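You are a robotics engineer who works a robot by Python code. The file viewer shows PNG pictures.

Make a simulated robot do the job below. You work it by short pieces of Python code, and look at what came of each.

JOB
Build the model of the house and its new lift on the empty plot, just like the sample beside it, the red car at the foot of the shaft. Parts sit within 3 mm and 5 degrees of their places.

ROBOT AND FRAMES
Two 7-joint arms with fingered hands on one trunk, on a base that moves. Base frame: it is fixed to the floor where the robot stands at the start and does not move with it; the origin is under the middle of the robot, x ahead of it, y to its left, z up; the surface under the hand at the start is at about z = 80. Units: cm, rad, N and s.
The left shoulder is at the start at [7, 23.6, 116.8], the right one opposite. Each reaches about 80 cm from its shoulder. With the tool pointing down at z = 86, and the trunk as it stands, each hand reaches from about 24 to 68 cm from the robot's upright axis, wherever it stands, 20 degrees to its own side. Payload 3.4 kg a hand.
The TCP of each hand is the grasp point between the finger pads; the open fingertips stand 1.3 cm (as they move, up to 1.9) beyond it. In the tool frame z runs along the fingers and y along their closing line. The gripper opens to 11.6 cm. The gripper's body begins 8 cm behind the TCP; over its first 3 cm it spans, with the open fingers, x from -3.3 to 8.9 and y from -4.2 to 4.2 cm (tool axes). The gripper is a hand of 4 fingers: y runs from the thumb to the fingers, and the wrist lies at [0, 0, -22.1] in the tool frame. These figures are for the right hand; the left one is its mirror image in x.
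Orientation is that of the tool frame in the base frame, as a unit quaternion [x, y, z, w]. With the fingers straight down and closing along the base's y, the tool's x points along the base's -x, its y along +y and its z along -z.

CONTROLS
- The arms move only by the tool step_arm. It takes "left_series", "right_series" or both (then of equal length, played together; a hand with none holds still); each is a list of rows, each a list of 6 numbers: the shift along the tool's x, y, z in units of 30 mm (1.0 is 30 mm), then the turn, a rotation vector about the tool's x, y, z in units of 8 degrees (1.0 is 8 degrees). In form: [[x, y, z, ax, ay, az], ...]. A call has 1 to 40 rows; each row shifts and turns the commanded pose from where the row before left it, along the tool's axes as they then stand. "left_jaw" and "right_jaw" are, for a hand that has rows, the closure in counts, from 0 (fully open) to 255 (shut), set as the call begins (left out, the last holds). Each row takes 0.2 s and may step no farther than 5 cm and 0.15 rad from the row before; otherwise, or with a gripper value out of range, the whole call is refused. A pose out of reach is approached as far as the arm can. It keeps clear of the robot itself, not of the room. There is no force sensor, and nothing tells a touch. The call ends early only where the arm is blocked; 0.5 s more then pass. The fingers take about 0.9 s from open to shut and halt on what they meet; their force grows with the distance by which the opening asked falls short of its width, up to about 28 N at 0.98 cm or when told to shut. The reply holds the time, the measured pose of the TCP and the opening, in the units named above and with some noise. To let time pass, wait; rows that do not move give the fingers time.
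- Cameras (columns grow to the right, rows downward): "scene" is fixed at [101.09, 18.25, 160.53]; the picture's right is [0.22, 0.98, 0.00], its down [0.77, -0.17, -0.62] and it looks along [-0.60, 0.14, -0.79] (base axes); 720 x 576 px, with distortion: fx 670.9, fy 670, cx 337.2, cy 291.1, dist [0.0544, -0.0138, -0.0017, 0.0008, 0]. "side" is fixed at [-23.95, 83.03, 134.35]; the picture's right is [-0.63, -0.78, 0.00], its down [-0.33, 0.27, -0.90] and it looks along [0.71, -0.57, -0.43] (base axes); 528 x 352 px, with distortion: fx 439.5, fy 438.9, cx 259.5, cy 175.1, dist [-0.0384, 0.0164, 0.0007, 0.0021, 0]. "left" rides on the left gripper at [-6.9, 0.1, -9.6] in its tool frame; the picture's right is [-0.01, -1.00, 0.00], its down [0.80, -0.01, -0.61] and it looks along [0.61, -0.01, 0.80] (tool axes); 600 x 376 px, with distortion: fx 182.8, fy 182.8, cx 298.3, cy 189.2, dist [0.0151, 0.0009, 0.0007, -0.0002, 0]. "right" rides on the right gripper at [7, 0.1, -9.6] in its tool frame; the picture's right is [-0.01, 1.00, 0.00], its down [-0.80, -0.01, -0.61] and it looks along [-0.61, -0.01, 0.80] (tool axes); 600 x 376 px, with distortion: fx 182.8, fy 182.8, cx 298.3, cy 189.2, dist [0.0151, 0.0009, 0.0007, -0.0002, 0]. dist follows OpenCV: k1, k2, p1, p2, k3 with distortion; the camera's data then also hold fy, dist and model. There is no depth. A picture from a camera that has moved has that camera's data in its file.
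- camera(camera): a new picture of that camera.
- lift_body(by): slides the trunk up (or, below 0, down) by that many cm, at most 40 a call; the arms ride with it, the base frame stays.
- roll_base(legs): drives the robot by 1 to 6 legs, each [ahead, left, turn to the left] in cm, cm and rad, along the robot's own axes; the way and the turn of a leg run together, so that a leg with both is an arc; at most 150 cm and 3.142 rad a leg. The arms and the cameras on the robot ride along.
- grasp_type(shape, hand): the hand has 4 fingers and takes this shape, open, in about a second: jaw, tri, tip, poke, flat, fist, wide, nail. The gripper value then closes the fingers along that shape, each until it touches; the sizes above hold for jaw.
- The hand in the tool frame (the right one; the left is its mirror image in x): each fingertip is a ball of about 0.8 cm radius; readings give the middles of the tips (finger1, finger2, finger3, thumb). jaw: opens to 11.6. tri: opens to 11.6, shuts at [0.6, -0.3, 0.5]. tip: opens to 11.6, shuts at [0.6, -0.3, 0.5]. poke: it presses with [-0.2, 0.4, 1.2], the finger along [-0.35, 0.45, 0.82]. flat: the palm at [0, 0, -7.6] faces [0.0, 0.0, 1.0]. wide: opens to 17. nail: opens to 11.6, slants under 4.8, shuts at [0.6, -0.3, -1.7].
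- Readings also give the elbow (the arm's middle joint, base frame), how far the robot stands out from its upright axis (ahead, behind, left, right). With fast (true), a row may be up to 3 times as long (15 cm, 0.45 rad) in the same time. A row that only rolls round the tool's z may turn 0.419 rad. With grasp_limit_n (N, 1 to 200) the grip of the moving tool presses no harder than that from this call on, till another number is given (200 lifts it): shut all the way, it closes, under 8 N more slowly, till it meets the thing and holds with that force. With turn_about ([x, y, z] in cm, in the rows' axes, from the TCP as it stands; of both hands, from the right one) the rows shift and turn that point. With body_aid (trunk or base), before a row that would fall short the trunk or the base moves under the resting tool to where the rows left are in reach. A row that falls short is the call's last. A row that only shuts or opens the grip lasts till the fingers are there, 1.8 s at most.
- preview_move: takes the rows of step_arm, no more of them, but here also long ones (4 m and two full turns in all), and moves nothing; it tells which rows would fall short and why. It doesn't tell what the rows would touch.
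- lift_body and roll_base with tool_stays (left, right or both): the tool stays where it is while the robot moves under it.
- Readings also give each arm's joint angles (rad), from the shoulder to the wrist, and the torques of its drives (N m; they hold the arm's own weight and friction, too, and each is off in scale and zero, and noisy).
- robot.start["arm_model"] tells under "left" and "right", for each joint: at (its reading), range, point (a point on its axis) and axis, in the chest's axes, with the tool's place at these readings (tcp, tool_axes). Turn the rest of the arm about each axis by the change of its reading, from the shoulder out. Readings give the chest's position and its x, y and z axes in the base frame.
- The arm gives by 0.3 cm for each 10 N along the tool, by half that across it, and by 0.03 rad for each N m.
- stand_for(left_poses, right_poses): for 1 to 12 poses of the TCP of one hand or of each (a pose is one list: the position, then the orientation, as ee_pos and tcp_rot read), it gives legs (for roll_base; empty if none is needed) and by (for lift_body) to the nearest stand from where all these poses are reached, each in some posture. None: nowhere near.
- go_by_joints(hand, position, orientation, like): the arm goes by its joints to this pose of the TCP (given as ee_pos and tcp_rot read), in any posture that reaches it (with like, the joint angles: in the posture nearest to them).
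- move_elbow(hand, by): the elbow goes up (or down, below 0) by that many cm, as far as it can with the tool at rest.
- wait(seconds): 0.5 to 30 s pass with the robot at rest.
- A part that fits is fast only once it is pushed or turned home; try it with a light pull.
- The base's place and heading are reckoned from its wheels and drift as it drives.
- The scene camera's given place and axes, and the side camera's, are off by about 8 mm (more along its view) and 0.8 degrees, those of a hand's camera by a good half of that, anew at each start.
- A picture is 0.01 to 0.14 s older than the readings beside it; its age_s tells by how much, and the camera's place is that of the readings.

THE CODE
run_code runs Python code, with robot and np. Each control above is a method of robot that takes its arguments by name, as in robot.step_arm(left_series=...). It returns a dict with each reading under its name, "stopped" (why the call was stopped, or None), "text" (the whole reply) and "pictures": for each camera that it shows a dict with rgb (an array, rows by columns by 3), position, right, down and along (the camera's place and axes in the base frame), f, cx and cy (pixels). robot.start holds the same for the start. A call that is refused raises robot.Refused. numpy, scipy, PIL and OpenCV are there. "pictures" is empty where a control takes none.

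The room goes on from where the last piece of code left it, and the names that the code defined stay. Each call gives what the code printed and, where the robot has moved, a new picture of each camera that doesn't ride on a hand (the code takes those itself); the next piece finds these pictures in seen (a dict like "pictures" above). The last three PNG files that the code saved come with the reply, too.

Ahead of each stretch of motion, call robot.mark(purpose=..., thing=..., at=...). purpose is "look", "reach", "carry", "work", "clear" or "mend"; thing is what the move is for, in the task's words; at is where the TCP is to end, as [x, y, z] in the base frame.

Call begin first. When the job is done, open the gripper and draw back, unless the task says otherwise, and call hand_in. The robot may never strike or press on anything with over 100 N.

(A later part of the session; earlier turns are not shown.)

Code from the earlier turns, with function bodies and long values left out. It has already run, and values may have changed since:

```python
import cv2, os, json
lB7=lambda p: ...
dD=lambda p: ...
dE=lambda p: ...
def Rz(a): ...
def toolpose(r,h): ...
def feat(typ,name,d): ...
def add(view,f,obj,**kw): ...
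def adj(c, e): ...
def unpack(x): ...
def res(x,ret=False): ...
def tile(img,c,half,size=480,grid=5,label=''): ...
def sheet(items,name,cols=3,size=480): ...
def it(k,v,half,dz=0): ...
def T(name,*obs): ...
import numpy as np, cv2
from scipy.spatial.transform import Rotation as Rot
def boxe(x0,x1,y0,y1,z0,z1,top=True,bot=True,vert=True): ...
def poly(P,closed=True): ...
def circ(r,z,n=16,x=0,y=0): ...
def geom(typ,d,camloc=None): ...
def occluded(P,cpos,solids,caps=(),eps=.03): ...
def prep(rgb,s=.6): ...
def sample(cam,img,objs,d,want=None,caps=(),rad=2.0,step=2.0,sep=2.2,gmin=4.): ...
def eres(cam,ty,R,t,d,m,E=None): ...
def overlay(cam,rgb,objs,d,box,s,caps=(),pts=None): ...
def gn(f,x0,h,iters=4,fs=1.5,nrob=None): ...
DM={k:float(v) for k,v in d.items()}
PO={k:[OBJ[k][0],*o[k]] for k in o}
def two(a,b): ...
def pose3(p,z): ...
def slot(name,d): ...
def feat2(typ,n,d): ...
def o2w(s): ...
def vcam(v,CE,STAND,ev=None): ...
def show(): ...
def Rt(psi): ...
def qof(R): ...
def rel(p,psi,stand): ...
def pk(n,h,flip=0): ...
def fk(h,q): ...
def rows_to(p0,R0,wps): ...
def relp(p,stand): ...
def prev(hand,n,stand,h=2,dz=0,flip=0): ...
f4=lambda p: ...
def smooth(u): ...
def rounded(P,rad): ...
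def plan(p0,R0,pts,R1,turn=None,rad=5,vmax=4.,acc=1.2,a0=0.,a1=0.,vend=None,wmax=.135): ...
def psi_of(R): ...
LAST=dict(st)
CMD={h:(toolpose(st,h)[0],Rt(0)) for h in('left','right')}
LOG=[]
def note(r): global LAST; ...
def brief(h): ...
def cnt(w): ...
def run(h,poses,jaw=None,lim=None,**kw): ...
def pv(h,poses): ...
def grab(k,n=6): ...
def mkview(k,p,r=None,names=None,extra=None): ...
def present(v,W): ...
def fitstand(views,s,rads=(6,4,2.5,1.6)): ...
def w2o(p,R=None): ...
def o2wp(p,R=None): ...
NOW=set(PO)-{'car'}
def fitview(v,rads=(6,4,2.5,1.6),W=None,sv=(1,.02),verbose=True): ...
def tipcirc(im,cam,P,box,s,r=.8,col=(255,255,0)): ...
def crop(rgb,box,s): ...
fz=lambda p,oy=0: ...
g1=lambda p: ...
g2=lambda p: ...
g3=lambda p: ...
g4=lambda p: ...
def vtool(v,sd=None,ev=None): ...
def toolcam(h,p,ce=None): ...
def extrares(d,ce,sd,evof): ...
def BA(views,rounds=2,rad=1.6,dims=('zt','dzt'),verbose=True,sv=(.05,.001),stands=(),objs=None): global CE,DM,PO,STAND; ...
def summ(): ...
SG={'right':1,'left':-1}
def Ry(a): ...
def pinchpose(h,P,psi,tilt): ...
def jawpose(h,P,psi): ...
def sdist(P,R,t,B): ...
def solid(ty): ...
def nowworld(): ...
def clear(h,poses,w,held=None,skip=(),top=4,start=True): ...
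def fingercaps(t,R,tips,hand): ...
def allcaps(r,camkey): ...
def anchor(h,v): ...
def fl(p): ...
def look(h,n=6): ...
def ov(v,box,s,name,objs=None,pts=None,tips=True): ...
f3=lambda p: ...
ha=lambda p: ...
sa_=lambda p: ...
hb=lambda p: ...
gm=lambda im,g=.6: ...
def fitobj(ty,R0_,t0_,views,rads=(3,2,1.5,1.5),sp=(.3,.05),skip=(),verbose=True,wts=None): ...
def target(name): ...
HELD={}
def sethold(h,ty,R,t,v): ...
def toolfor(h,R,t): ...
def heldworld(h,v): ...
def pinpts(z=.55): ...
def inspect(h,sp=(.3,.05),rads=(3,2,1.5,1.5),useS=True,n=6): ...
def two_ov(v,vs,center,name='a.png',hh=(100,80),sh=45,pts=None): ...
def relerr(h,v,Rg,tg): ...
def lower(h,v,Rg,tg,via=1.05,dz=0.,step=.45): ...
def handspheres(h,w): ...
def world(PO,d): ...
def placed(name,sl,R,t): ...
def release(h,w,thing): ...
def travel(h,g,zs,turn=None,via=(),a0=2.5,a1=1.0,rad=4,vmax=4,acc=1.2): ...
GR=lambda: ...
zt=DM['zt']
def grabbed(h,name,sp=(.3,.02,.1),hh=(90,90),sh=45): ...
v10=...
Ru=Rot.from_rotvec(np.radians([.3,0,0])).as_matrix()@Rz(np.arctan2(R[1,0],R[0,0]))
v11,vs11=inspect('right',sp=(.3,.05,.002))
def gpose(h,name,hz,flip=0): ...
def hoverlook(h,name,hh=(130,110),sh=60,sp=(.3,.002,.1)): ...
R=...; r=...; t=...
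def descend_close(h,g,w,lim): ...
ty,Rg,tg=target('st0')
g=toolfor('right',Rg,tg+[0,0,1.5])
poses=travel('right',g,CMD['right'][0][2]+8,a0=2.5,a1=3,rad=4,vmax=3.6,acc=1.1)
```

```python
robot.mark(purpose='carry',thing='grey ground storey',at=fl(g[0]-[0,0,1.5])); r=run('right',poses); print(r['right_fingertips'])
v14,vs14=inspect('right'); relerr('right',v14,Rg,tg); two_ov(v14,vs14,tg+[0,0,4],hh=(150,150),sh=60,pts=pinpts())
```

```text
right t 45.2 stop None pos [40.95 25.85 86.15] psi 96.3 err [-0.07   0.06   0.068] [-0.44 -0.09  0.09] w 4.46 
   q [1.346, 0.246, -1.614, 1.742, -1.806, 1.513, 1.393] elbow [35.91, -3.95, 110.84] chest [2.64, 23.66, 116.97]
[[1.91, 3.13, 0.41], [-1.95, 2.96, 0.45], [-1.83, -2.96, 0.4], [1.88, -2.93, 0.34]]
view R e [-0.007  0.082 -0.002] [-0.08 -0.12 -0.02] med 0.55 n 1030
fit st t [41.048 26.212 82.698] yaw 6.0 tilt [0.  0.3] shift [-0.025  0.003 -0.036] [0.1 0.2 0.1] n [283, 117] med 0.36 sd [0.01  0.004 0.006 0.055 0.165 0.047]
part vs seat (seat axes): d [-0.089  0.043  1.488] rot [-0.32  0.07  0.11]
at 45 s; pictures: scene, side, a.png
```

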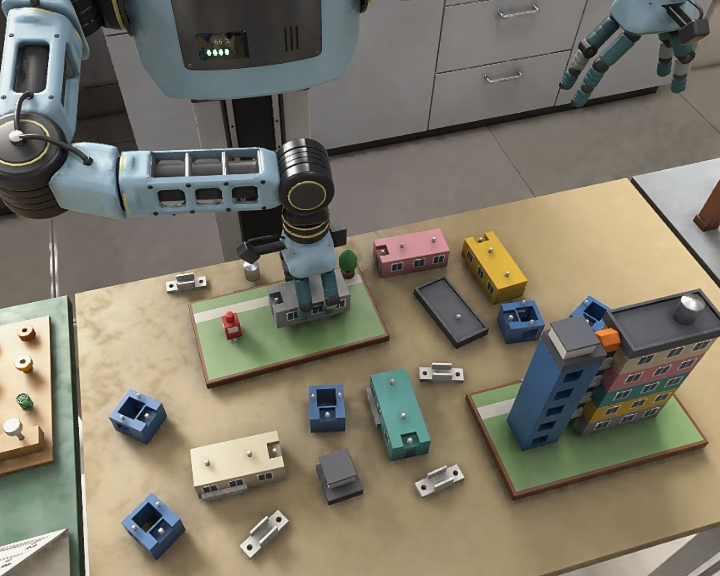

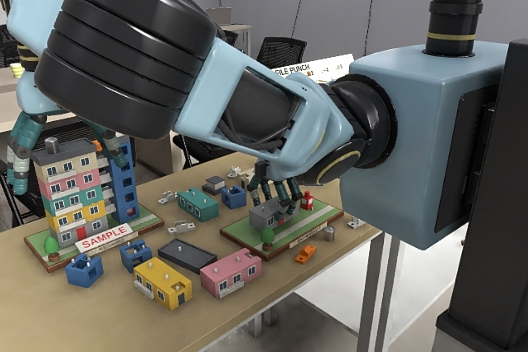

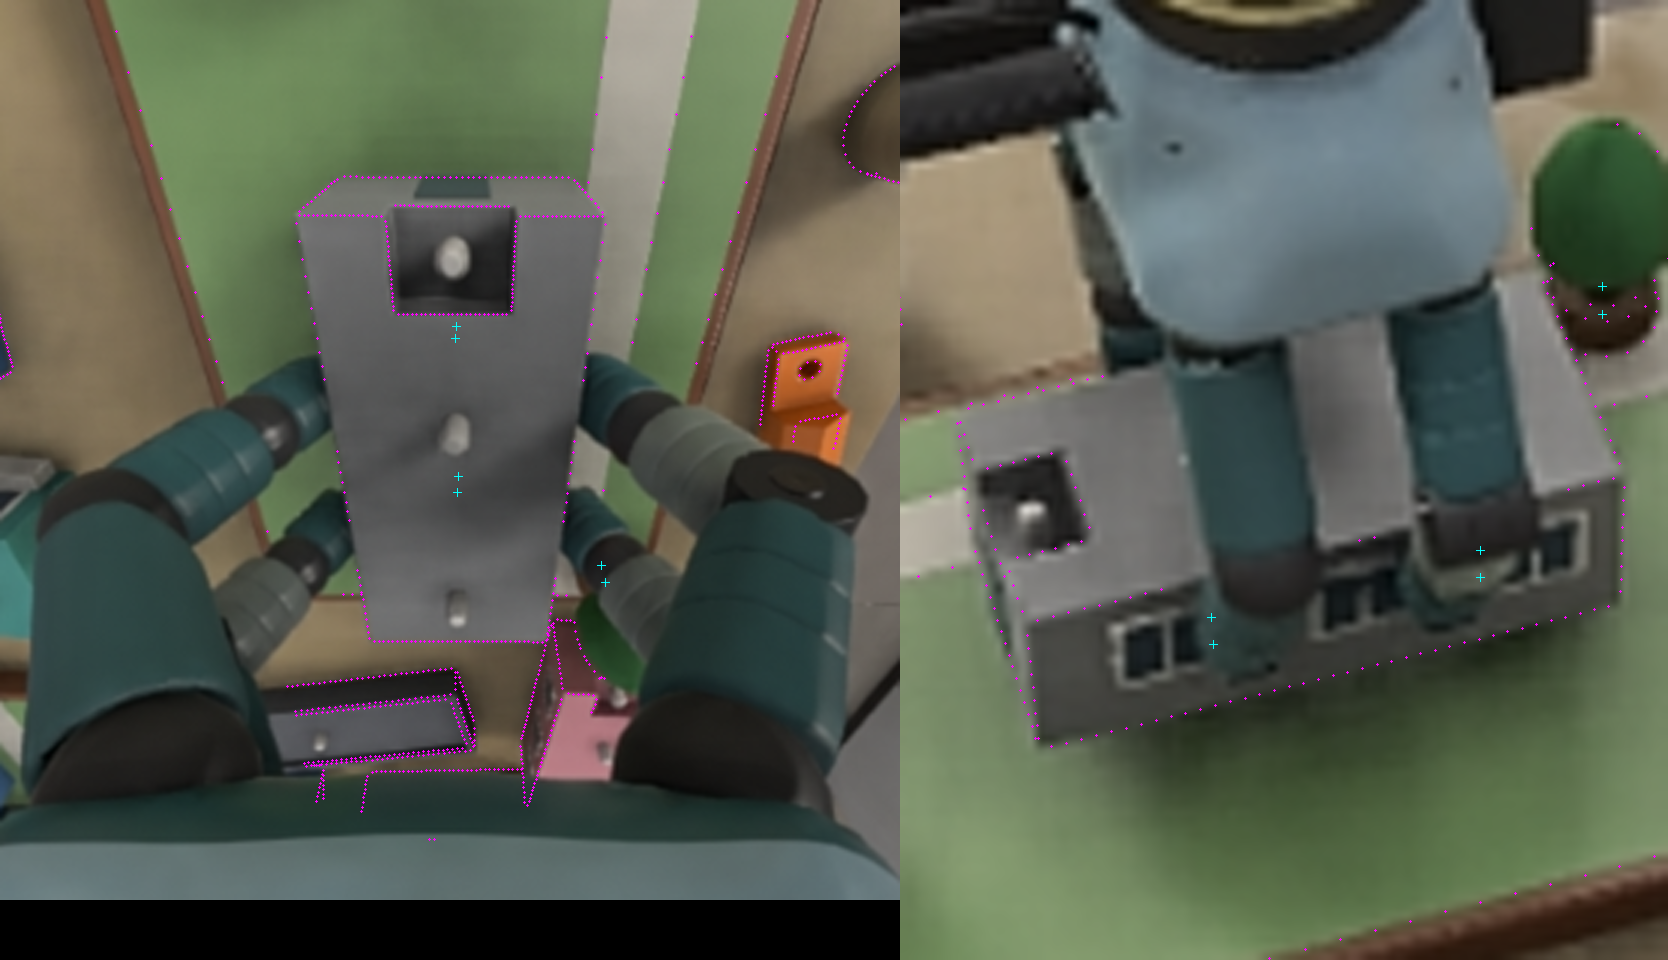

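```python
def heldonly(h,v): pass
r=lower('right',v14,Rg,tg,dz=-0.05); print(r['right_fingertips'],r['right_joint torques'],LOG[-2]['right_joint torques'])
H0=HELD['right']; v15,vs15=inspect('right'); relerr('right',v15,Rg,tg); print('slip',HELD['right'][2]-H0[2]); two_ov(v15,vs15,tg+[0,0,3],hh=(150,150),sh=60)
```

```text
right t 46.3 stop None pos [40.92 25.88 84.78] psi 96.3 err [-0.112  0.086  0.213] [ 0.2  -0.02  0.23] w 4.46 
   q [1.323, 0.251, -1.634, 1.731, -1.833, 1.484, 1.386] elbow [35.8, -4.19, 109.99] chest [2.64, 23.65, 116.97]
[[1.91, 3.13, 0.41], [-1.95, 2.96, 0.45], [-1.83, -2.96, 0.4], [1.88, -2.93, 0.34]] [11.11, -0.53, 5.49, 1.77, -0.24, -0.28, 0.06] [11.07, -0.92, 5.51, 1.75, -0.23, -0.33, 0.04]
view R e [-0.022  0.146 -0.032] [-0.15 -0.04  0.06] med 0.54 n 994
fit st t [41.115 26.173 81.275] yaw 6.1 tilt [-0.1 -0. ] shift [-0.    -0.003 -0.004] [ 0.  -0.1  0. ] n [251, 117] med 0.28 sd [0.01  0.004 0.007 0.057 0.169 0.046]
part vs seat (seat axes): d [-0.026 -0.003  0.065] rot [ 0.04 -0.11  0.16]
slip [0.003 0.    0.004]
at 46 s; pictures: scene, side, a.png
```

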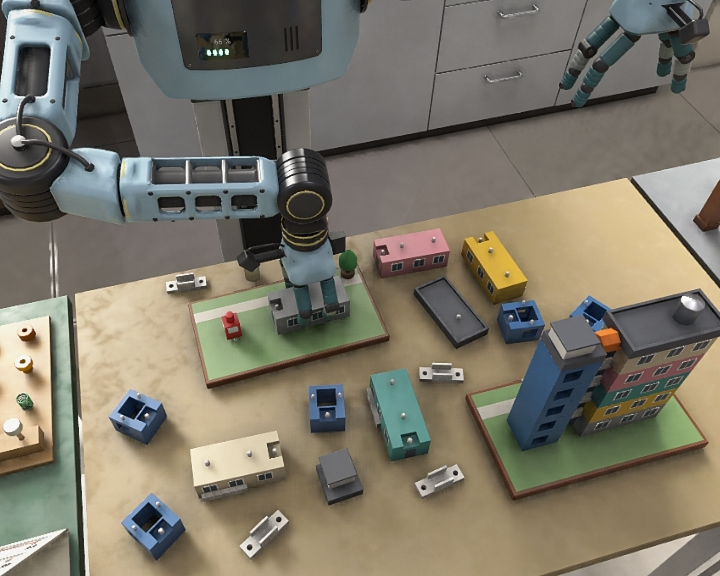

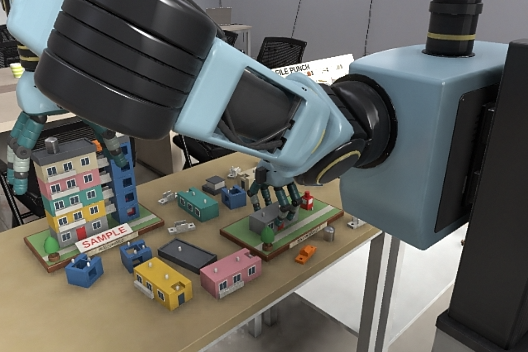

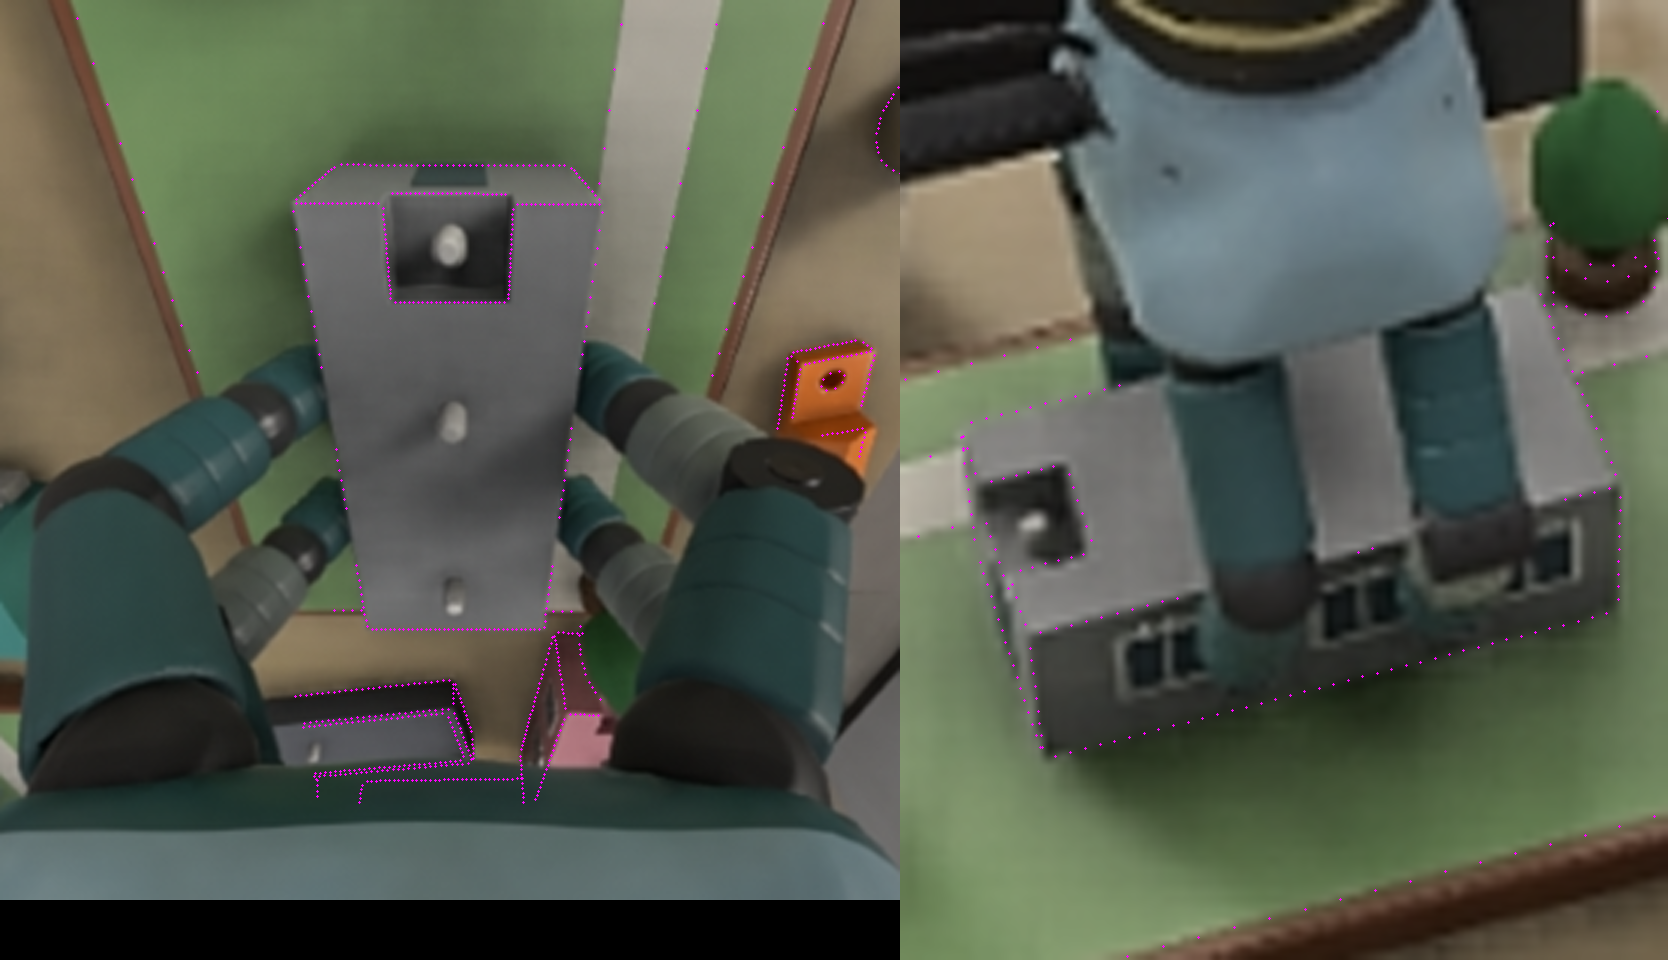

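```python
placed('p_st0','st0',*v15['extra']['held'][1:]); anchor('right',v15)
def gpose(h,name,hz,flip=0,off=(0,0)):
    P=np.array([PO[name][1],PO[name][2],DM['zt']+hz])+Rz(PO[name][3])@[off[0],off[1],0]
    return w2o(*jawpose(h,P,np.degrees(PO[name][3])+90+flip))
g=gpose('right','sa',3.05,off=(0,-.1)); poses=travel('right',(g[0]+[0,0,4],g[1]),zt+11,a0=3)
clear('right',poses,6.6); clear('right',[g],6.6,start=False)
if pv('right',poses):
    release('right',6.6,'grey ground storey')
    robot.mark(purpose='reach',thing='shaft piece',at=fl(g[0])); r=run('right',poses)
    v16,vs16,R,t=hoverlook('right','sa')
    Wd=world(PO,DM)
    for k in('p_st0','p_car'): fitobj(*Wd[k],[vs16],skip={k},sp=(.1,.003,.1))
```

```text
clear [('p_st0', (0.72, 0)), ('plot', (2.12, 0)), ('sa', (2.55, 13)), ('p_car', (3.24, 6))] of 14
clear [('sa', (1.0, 0)), ('table', (2.04, 0)), ('plot', (4.76, 0)), ('sb', (6.78, 0))] of 1
preview 14 rows: every row is in reach
right t 47.5 stop None pos [40.95 25.9  84.75] psi 96.3 err [-0.055  0.11   0.064] [0.17 0.01 0.1 ] w 6.49 
   q [1.323, 0.25, -1.634, 1.73, -1.833, 1.484, 1.384] elbow [35.8, -4.19, 109.99] chest [2.62, 23.66, 116.97]
right t 50.8 stop None pos [53.38  0.56 87.36] psi 53.7 err [ 0.032  0.059 -0.017] [0.31 0.41 0.52] w 6.49 
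   q [1.347, 0.824, -1.499, 1.587, -1.717, 1.48, 1.395] elbow [29.42, -18.56, 112.97] chest [2.69, 23.5, 117.08]
view R e [0.023 0.044 0.021] [ 0.07  0.01 -0.07] med 0.57 n 1157
fit sh t [53.649  1.027 79.597] yaw -36.7 tilt [-0.   0.2] shift [ 0.001  0.003 -0.014] [-0.2 -0.  -0.1] n [276, 144] med 0.36 sd [0.006 0.006 0.008 0.083 0.09  0.093]
fit st t [41.16  26.151 81.167] yaw 6.1 tilt [-0.1 -0.1] shift [ 0.045 -0.022 -0.044] [ 0.1 -0.1  0. ] n [135] med 0.23 sd [0.054 0.016 0.067 0.158 0.141 0.169]
fit car t [42.343 14.656 81.191] yaw 96.2 tilt [ 0.1 -0.1] shift [-0.007  0.016 -0.02 ] [ 0.1  0.1 -0.3] n [72] med 0.43 sd [0.06  0.011 0.08  0.156 0.164 0.617]
at 51 s; pictures: scene, side, a.png
```

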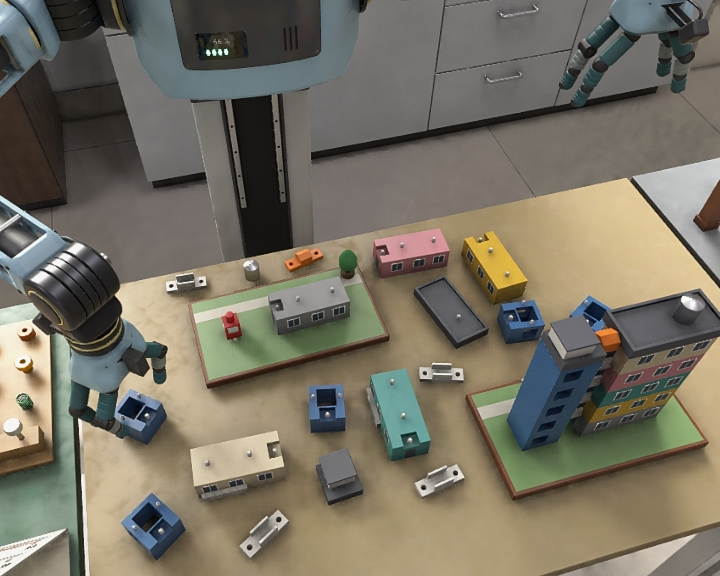

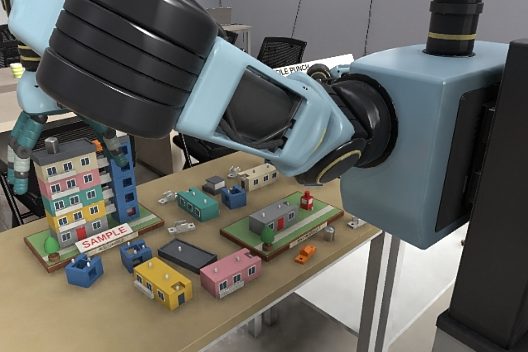

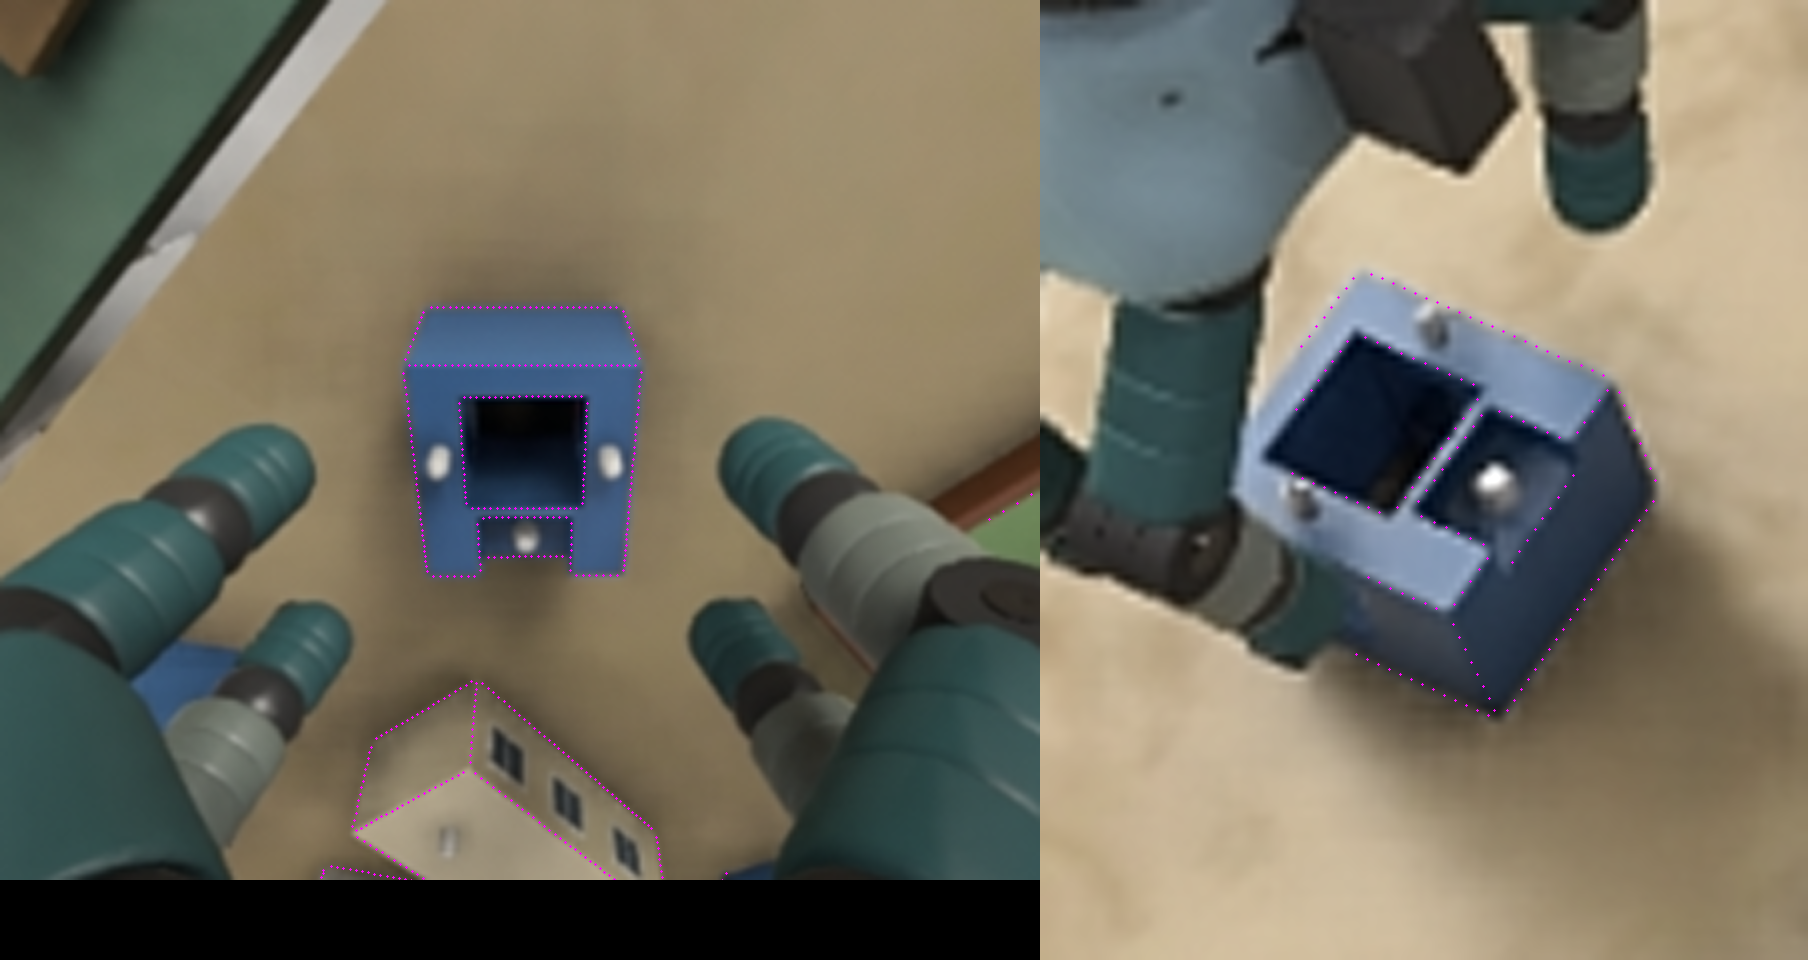

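```python
PO['p_car'][1:4]=[42.343,14.656,np.radians(96.2)]
r=descend_close('right',gpose('right','sa',3.05,off=(0,-.1)),6.6,16)
v17,vs17=grabbed('right','sa',hh=(100,100),sh=45); os.replace('a.png','b.png')
assert 3.8<r['right_width']<4.8
ty,Rg,tg=target('sh0'); g=toolfor('right',Rg,tg+[0,0,3.5])
poses=travel('right',g,g[0][2]+4.6,a0=2.5,a1=4,rad=[4,2.2],vmax=3.6,acc=1.1); clear('right',poses[:-2],4.6,held=HELD['right'],top=6)
print([ (np.round(Rg.T@(o2wp(p+R@HELD['right'][2])-tg),2)) for p,R in poses[-6:]])
if pv('right',poses):
    robot.mark(purpose='carry',thing='shaft piece',at=fl(g[0]-[0,0,3.5])); r=run('right',poses)
    v18,vs18=inspect('right'); relerr('right',v18,Rg,tg); two_ov(v18,vs18,tg+[0,0,5],hh=(110,110),sh=45,pts=pinpts())
```

```text
right t 52.0 stop None pos [53.45  0.54 83.46] psi 53.1 err [0.102 0.039 0.083] [ 0.1 -0.2 -0.1] w 6.49 
   q [1.285, 0.806, -1.525, 1.557, -1.77, 1.4, 1.401] elbow [29.53, -17.92, 111.41] chest [2.7, 23.5, 117.08]
right t 53.6 stop None pos [53.46  0.52 83.45] psi 53.1 err [0.112 0.019 0.073] [ 0.1 -0.2 -0.1] w 4.07 
   q [1.283, 0.806, -1.525, 1.557, -1.772, 1.4, 1.403] elbow [29.53, -17.92, 111.41] chest [2.7, 23.5, 117.08]
[[1.95, 2.93, 0.43], [-1.86, 2.75, 0.44], [-1.92, -2.89, 0.5], [1.75, -2.61, 0.37]]
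view R e [-0.061  0.036 -0.1  ] [ 0.06 -0.12 -0.06] med 0.91 n 751
fit sh t [53.62   1.05  79.589] yaw -38.0 tilt [-0.5  0.6] shift [-0.027  0.026 -0.022] [-0.6 -0.5 -1.4] n [278, 77] med 0.39 sd [0.009 0.007 0.007 0.116 0.141 0.116]
clear [('table/part', (0.3, 0)), ('p_car/part', (1.56, 11)), ('table', (2.32, 0)), ('p_st0/part', (3.69, 11)), ('p_car', (4.54, 11)), ('plot/part', (5.12, 11))] of 12
[array([ 3.54, -5.52,  8.1 ]), array([ 2.2 , -3.44,  8.1 ]), array([ 0.76, -1.2 ,  8.01]), array([ 0.  , -0.  ,  5.96]), array([ 0.  , -0.  ,  4.22]), array([ 0. , -0. ,  3.5])]
preview 14 rows: every row is in reach
right t 56.9 stop None pos [42.24 14.81 88.39] psi 97.0 err [ 0.067  0.149 -0.094] [-0.32  0.11  0.17] w 4.08 
   q [1.375, 0.639, -1.559, 1.979, -1.745, 1.536, 1.216] elbow [32.63, -13.99, 112.33] chest [2.65, 23.67, 116.7]
view R e [ 0.034 -0.058 -0.031] [-0.01  0.01  0.05] med 0.53 n 939
fit sh t [42.229 15.268 84.611] yaw 6.2 tilt [0.6 0.2] shift [-0.037 -0.006  0.04 ] [0.1 0.5 0.2] n [253, 45] med 0.38 sd [0.012 0.007 0.009 0.096 0.207 0.148]
part vs seat (seat axes): d [-0.043  0.035  3.4  ] rot [-0.11  0.6   0.33]
at 57 s; pictures: scene, side, b.png, a.png
```

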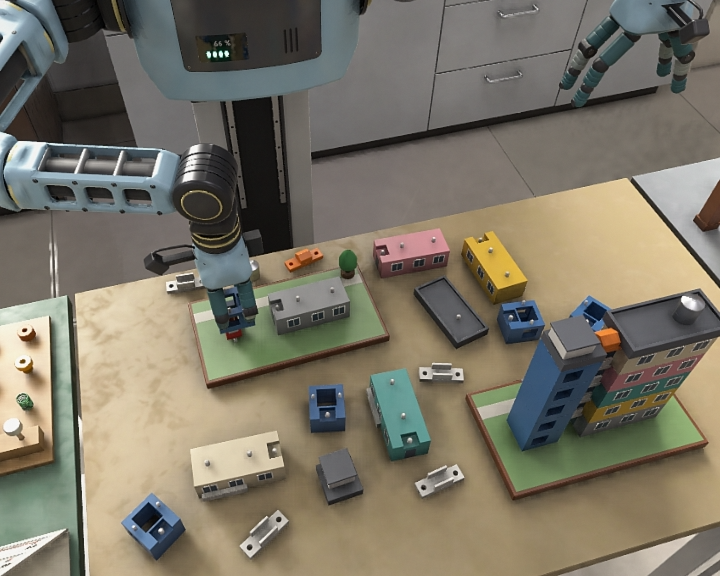

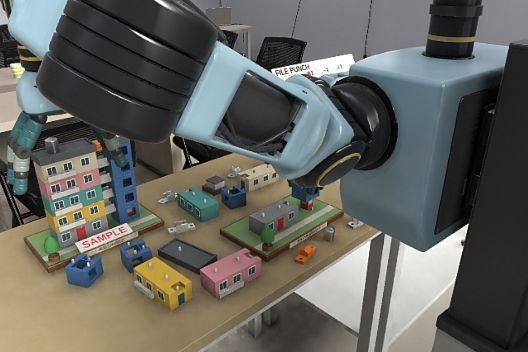

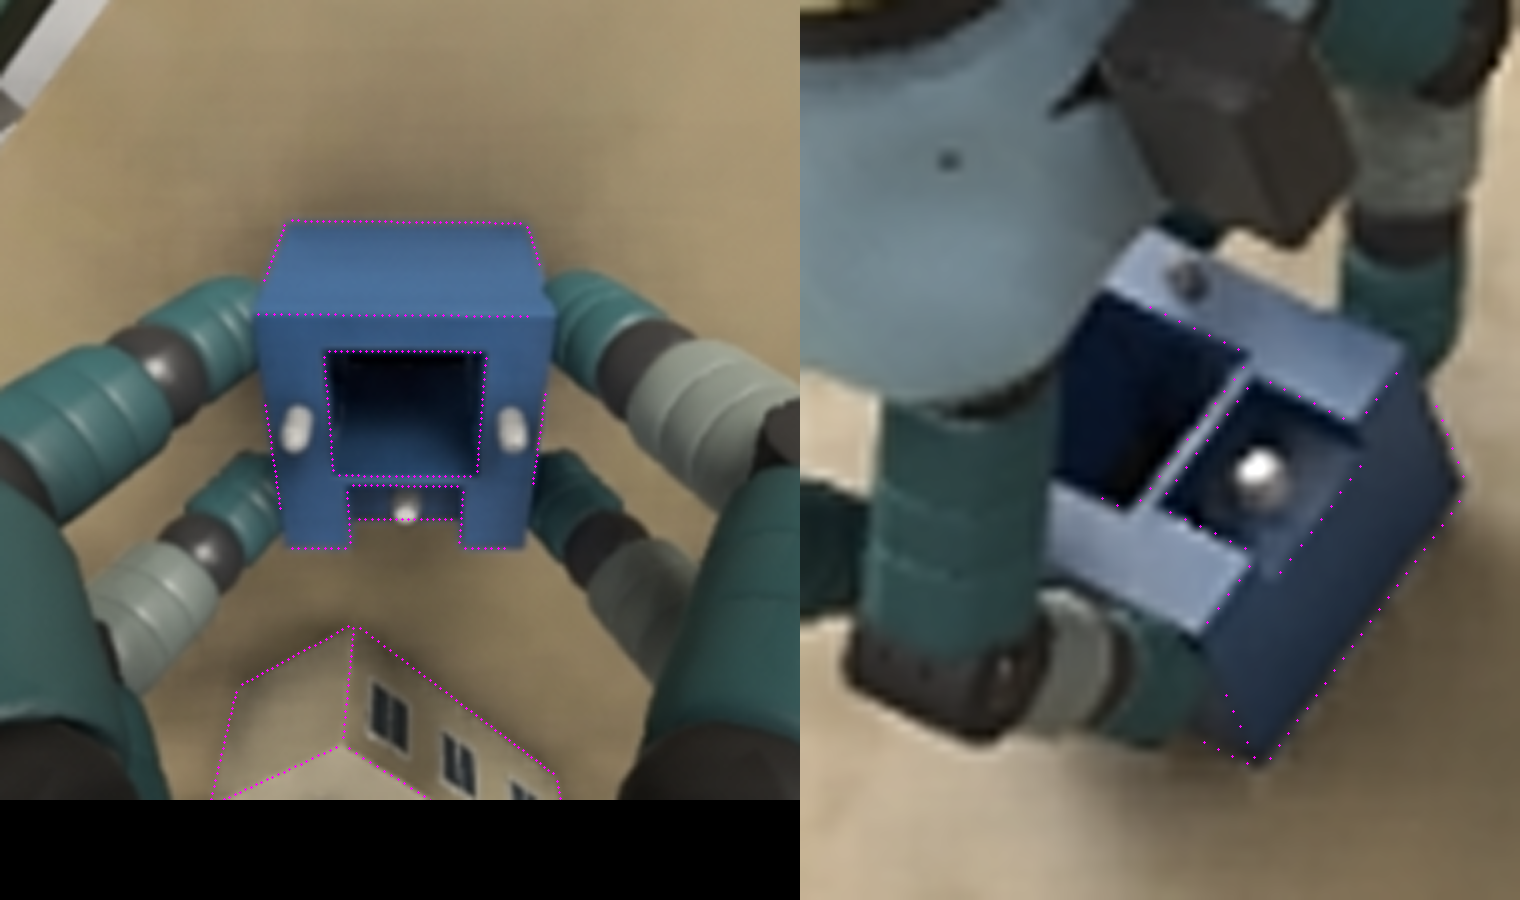

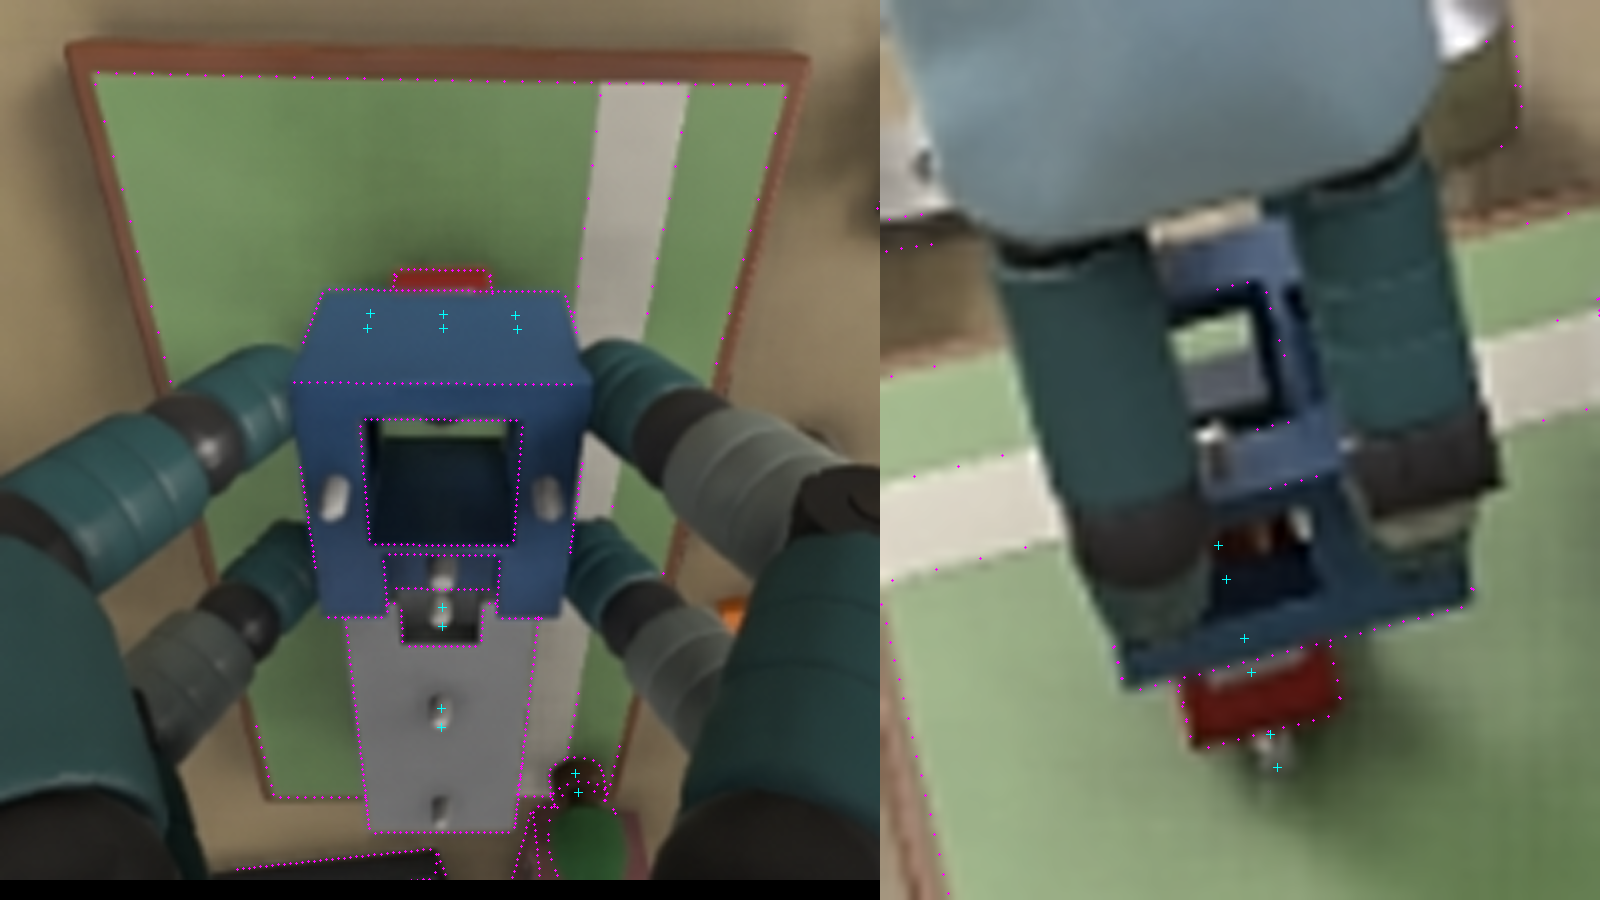

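```python
r=lower('right',v18,Rg,tg,via=3.05,dz=-0.1,step=.55); print(r['right_joint torques'],LOG[-2]['right_joint torques'])
H0=HELD['right']; v19,vs19=inspect('right'); relerr('right',v19,Rg,tg); print('slip',HELD['right'][2]-H0[2]); two_ov(v19,vs19,tg+[0,0,3],hh=(110,110),sh=45)
```

```text
right t 58.7 stop None pos [42.17 14.82 84.98] psi 97.0 err [-0.009  0.144  0.135] [0.09 0.04 0.37] w 4.08 
   q [1.323, 0.634, -1.618, 1.953, -1.826, 1.459, 1.211] elbow [32.46, -14.3, 111.32] chest [2.7, 23.64, 116.95]
[9.87, -0.2, 4.81, 1.91, -0.27, -0.32, 0.08] [10.38, 0.46, 5.34, 1.67, -0.2, -0.34, 0.1]
view R e [ 0.046 -0.048 -0.022] [ 0.08  0.08 -0.02] med 0.58 n 1053
fit sh t [42.353 15.254 81.237] yaw 5.9 tilt [-0.7 -0.5] shift [0.037 0.025 0.002] [ 0.3 -0.8 -0.4] n [226, 48] med 0.33 sd [0.011 0.007 0.01  0.106 0.2   0.146]
part vs seat (seat axes): d [0.079 0.008 0.026] rot [ 0.39 -0.74 -0.05]
slip [-0.02  -0.04  -0.002]
at 59 s; pictures: scene, side, a.png
```

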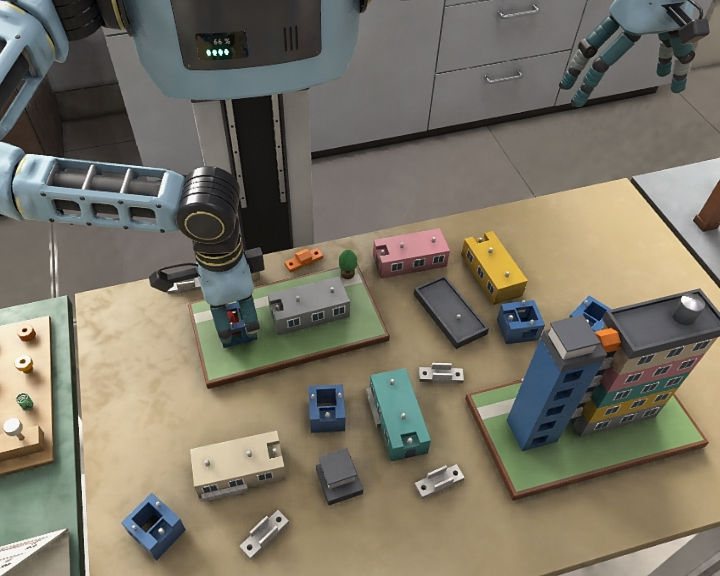

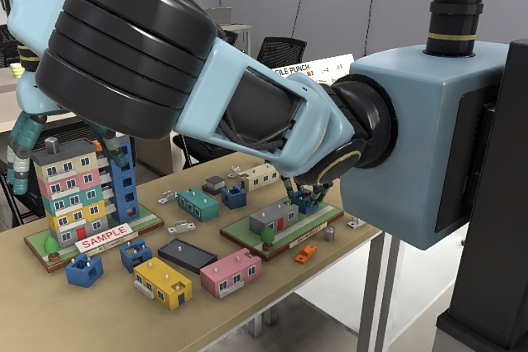

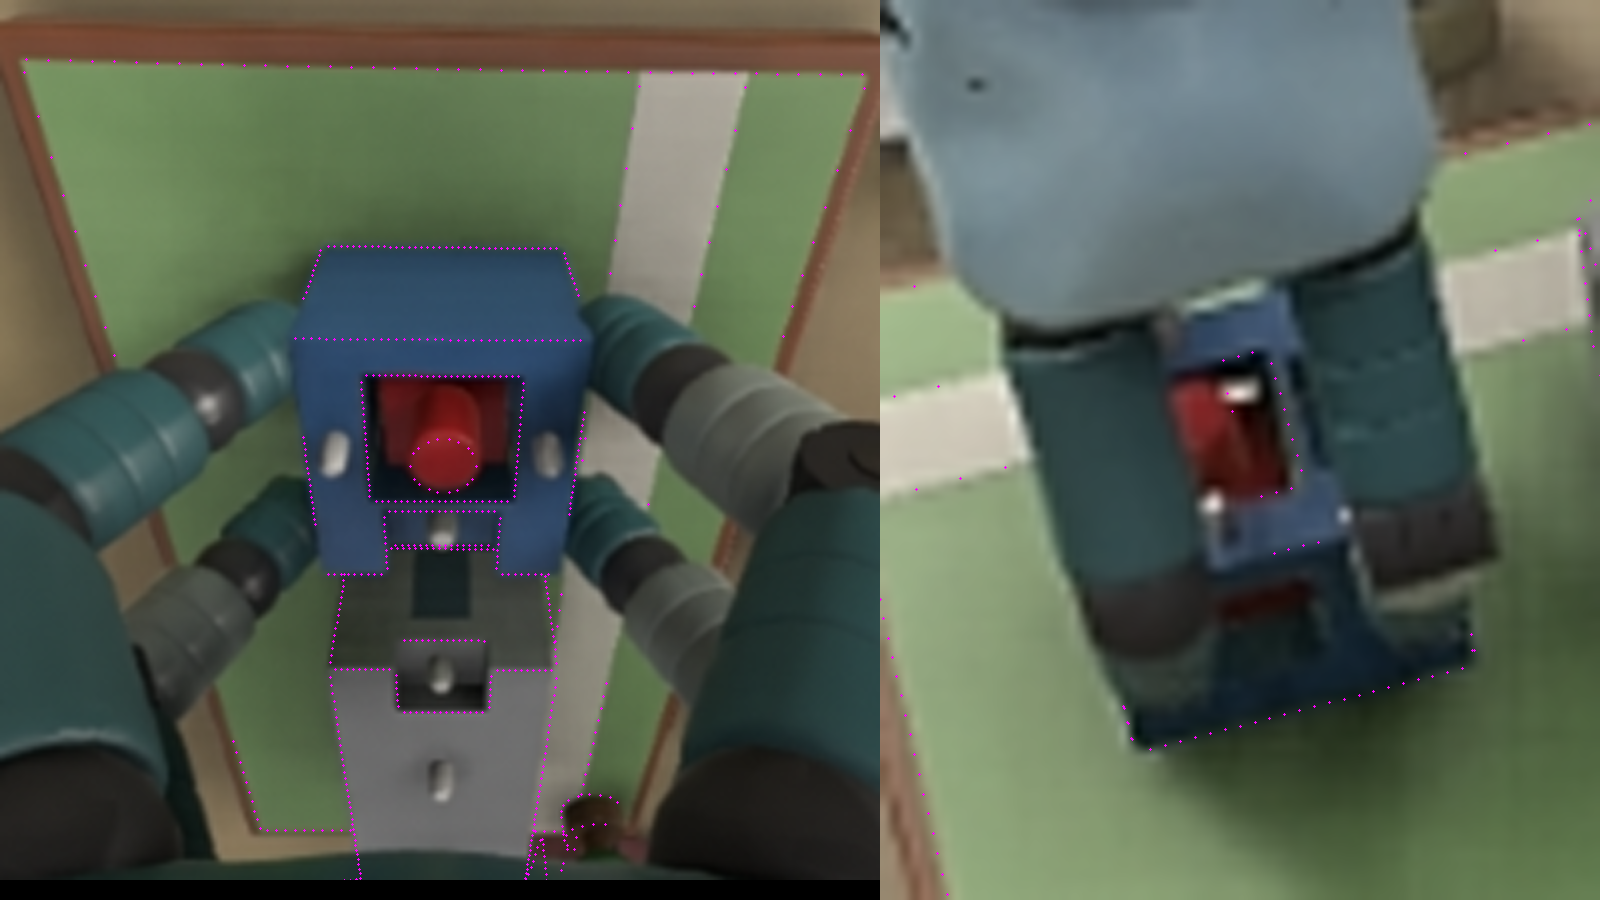

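```python
ty,R,t=v19['extra']['held']; placed('p_sh0','sh0',R,t+R@[0,0,2]-[0,0,2]); anchor('right',v19)
def bpose(h,name,hz,tilt,flip=0): return w2o(*pinchpose(h,[PO[name][1],PO[name][2],DM['zt']+hz],np.degrees(PO[name][3])+90+flip,tilt))
def wristd(h,poses):
    sh=np.array(LAST['chest position'])+[6.75,-SG[h]*23.6,0]; d=[np.linalg.norm(p+R@[0,0,-22.1]-sh) for p,R in poses]; print('wrist distance %.1f .. %.1f'%(min(d),max(d)))
g=bpose('right','b1',1.4,17); hv=(g[0]+[0,0,2.6],g[1]); p0=CMD['right'][0]
poses=plan(*CMD['right'],[p0+[0,0,4],[p0[0]-5,p0[1]-2.5,p0[2]+3.5],hv[0]],hv[1],a0=2.5,rad=3)
clear('right',poses,6.2,top=5); clear('right',[g],3.4,start=False); wristd('right',poses); pv('right',poses+[g])
```

```text
clear [('p_sh0', (0.39, 4)), ('p_car', (1.14, 3)), ('plot', (1.38, 7)), ('b1', (2.39, 6)), ('table', (2.96, 7))] of 8
clear [('table', (0.31, 0)), ('b1', (0.7, 0)), ('plot', (0.96, 0)), ('p_sh0', (4.19, 0))] of 1
wrist distance 24.2 .. 37.0
preview 9 rows: every row is in reach
at 59 s; pictures: scene, side
```

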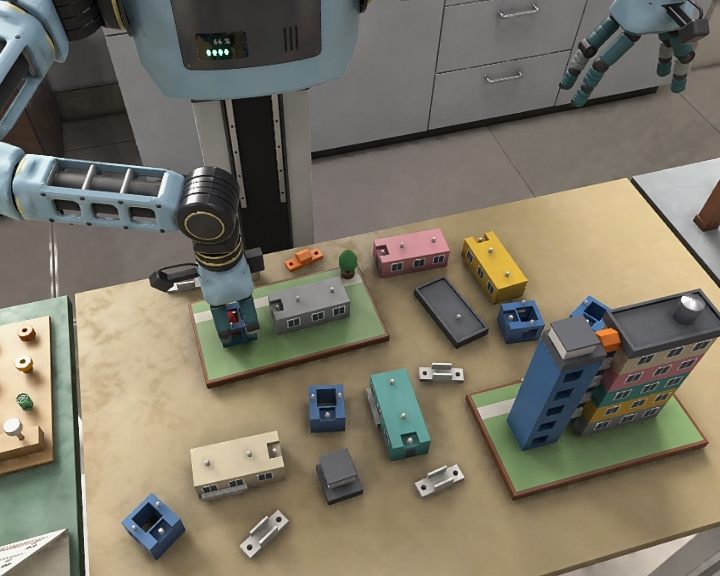

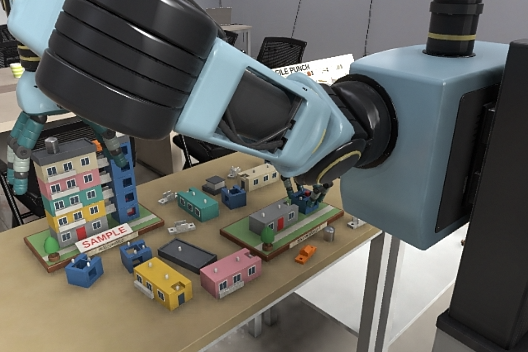

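```python
poses=plan(*CMD['right'],[p0+[0,0,5.5],[p0[0]-6.5,p0[1]-2.5,p0[2]+4.6],hv[0]],hv[1],a0=3,rad=3)
clear('right',poses,6.2,top=5); wristd('right',poses)
if pv('right',poses):
    release('right',6.2,'shaft piece')
    robot.mark(purpose='reach',thing='white bridge',at=fl(g[0])); r=run('right',poses)
    v20,vs20,R,t=hoverlook('right','b1',hh=(80,80),sh=35)
    Wd=world(PO,DM)
    for k in('p_st0','p_sh0'): fitobj(*Wd[k],[vs20,v20],skip={k},sp=(.1,.003,.1))
```

```text
clear [('p_sh0', (0.68, 0)), ('plot', (1.38, 8)), ('p_car', (1.93, 0)), ('b1', (2.65, 7)), ('table', (2.96, 8))] of 9
wrist distance 24.2 .. 37.0
preview 9 rows: every row is in reach
right t 59.9 stop None pos [42.14 14.84 84.95] psi 97.0 err [-0.085  0.183 -0.018] [ 0.08 -0.02  0.07] w 6.26 
   q [1.323, 0.634, -1.618, 1.953, -1.827, 1.457, 1.211] elbow [32.33, -14.14, 111.12] chest [2.7, 23.64, 116.95]
right t 62.3 stop None pos [30.77  9.86 84.83] psi 89.3 err [-0.069  0.197  0.031] [-0.09 -0.05 -0.27] w 6.31 
   q [1.124, 1.213, -1.6, 2.492, -1.951, 1.143, 1.3] elbow [20.51, -24.88, 111.64] chest [2.59, 23.61, 116.86]
view R e [-0.019 -0.118 -0.118] [0.09 0.1  0.22] med 0.62 n 801
fit br t [31.012  8.469 79.607] yaw -0.2 tilt [0.  0.1] shift [-0.003 -0.005 -0.004] [-0.1  0.   0.1] n [227, 32] med 0.39 sd [0.004 0.008 0.014 0.096 0.103 0.101]
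fit st t [41.192 26.153 81.199] yaw 6.1 tilt [-0.1 -0.1] shift [ 0.078 -0.02  -0.012] [ 0.1 -0.1 -0. ] n [169, 26] med 0.22 sd [0.014 0.013 0.012 0.14  0.13  0.139]
fit sh t [42.289 15.252 81.206] yaw 6.2 tilt [-0.  -0.2] shift [-0.04   0.015 -0.004] [ 0.2 -0.   0.3] n [174, 63] med 0.26 sd [0.009 0.008 0.008 0.122 0.133 0.179]
at 62 s; pictures: scene, side, a.png
```

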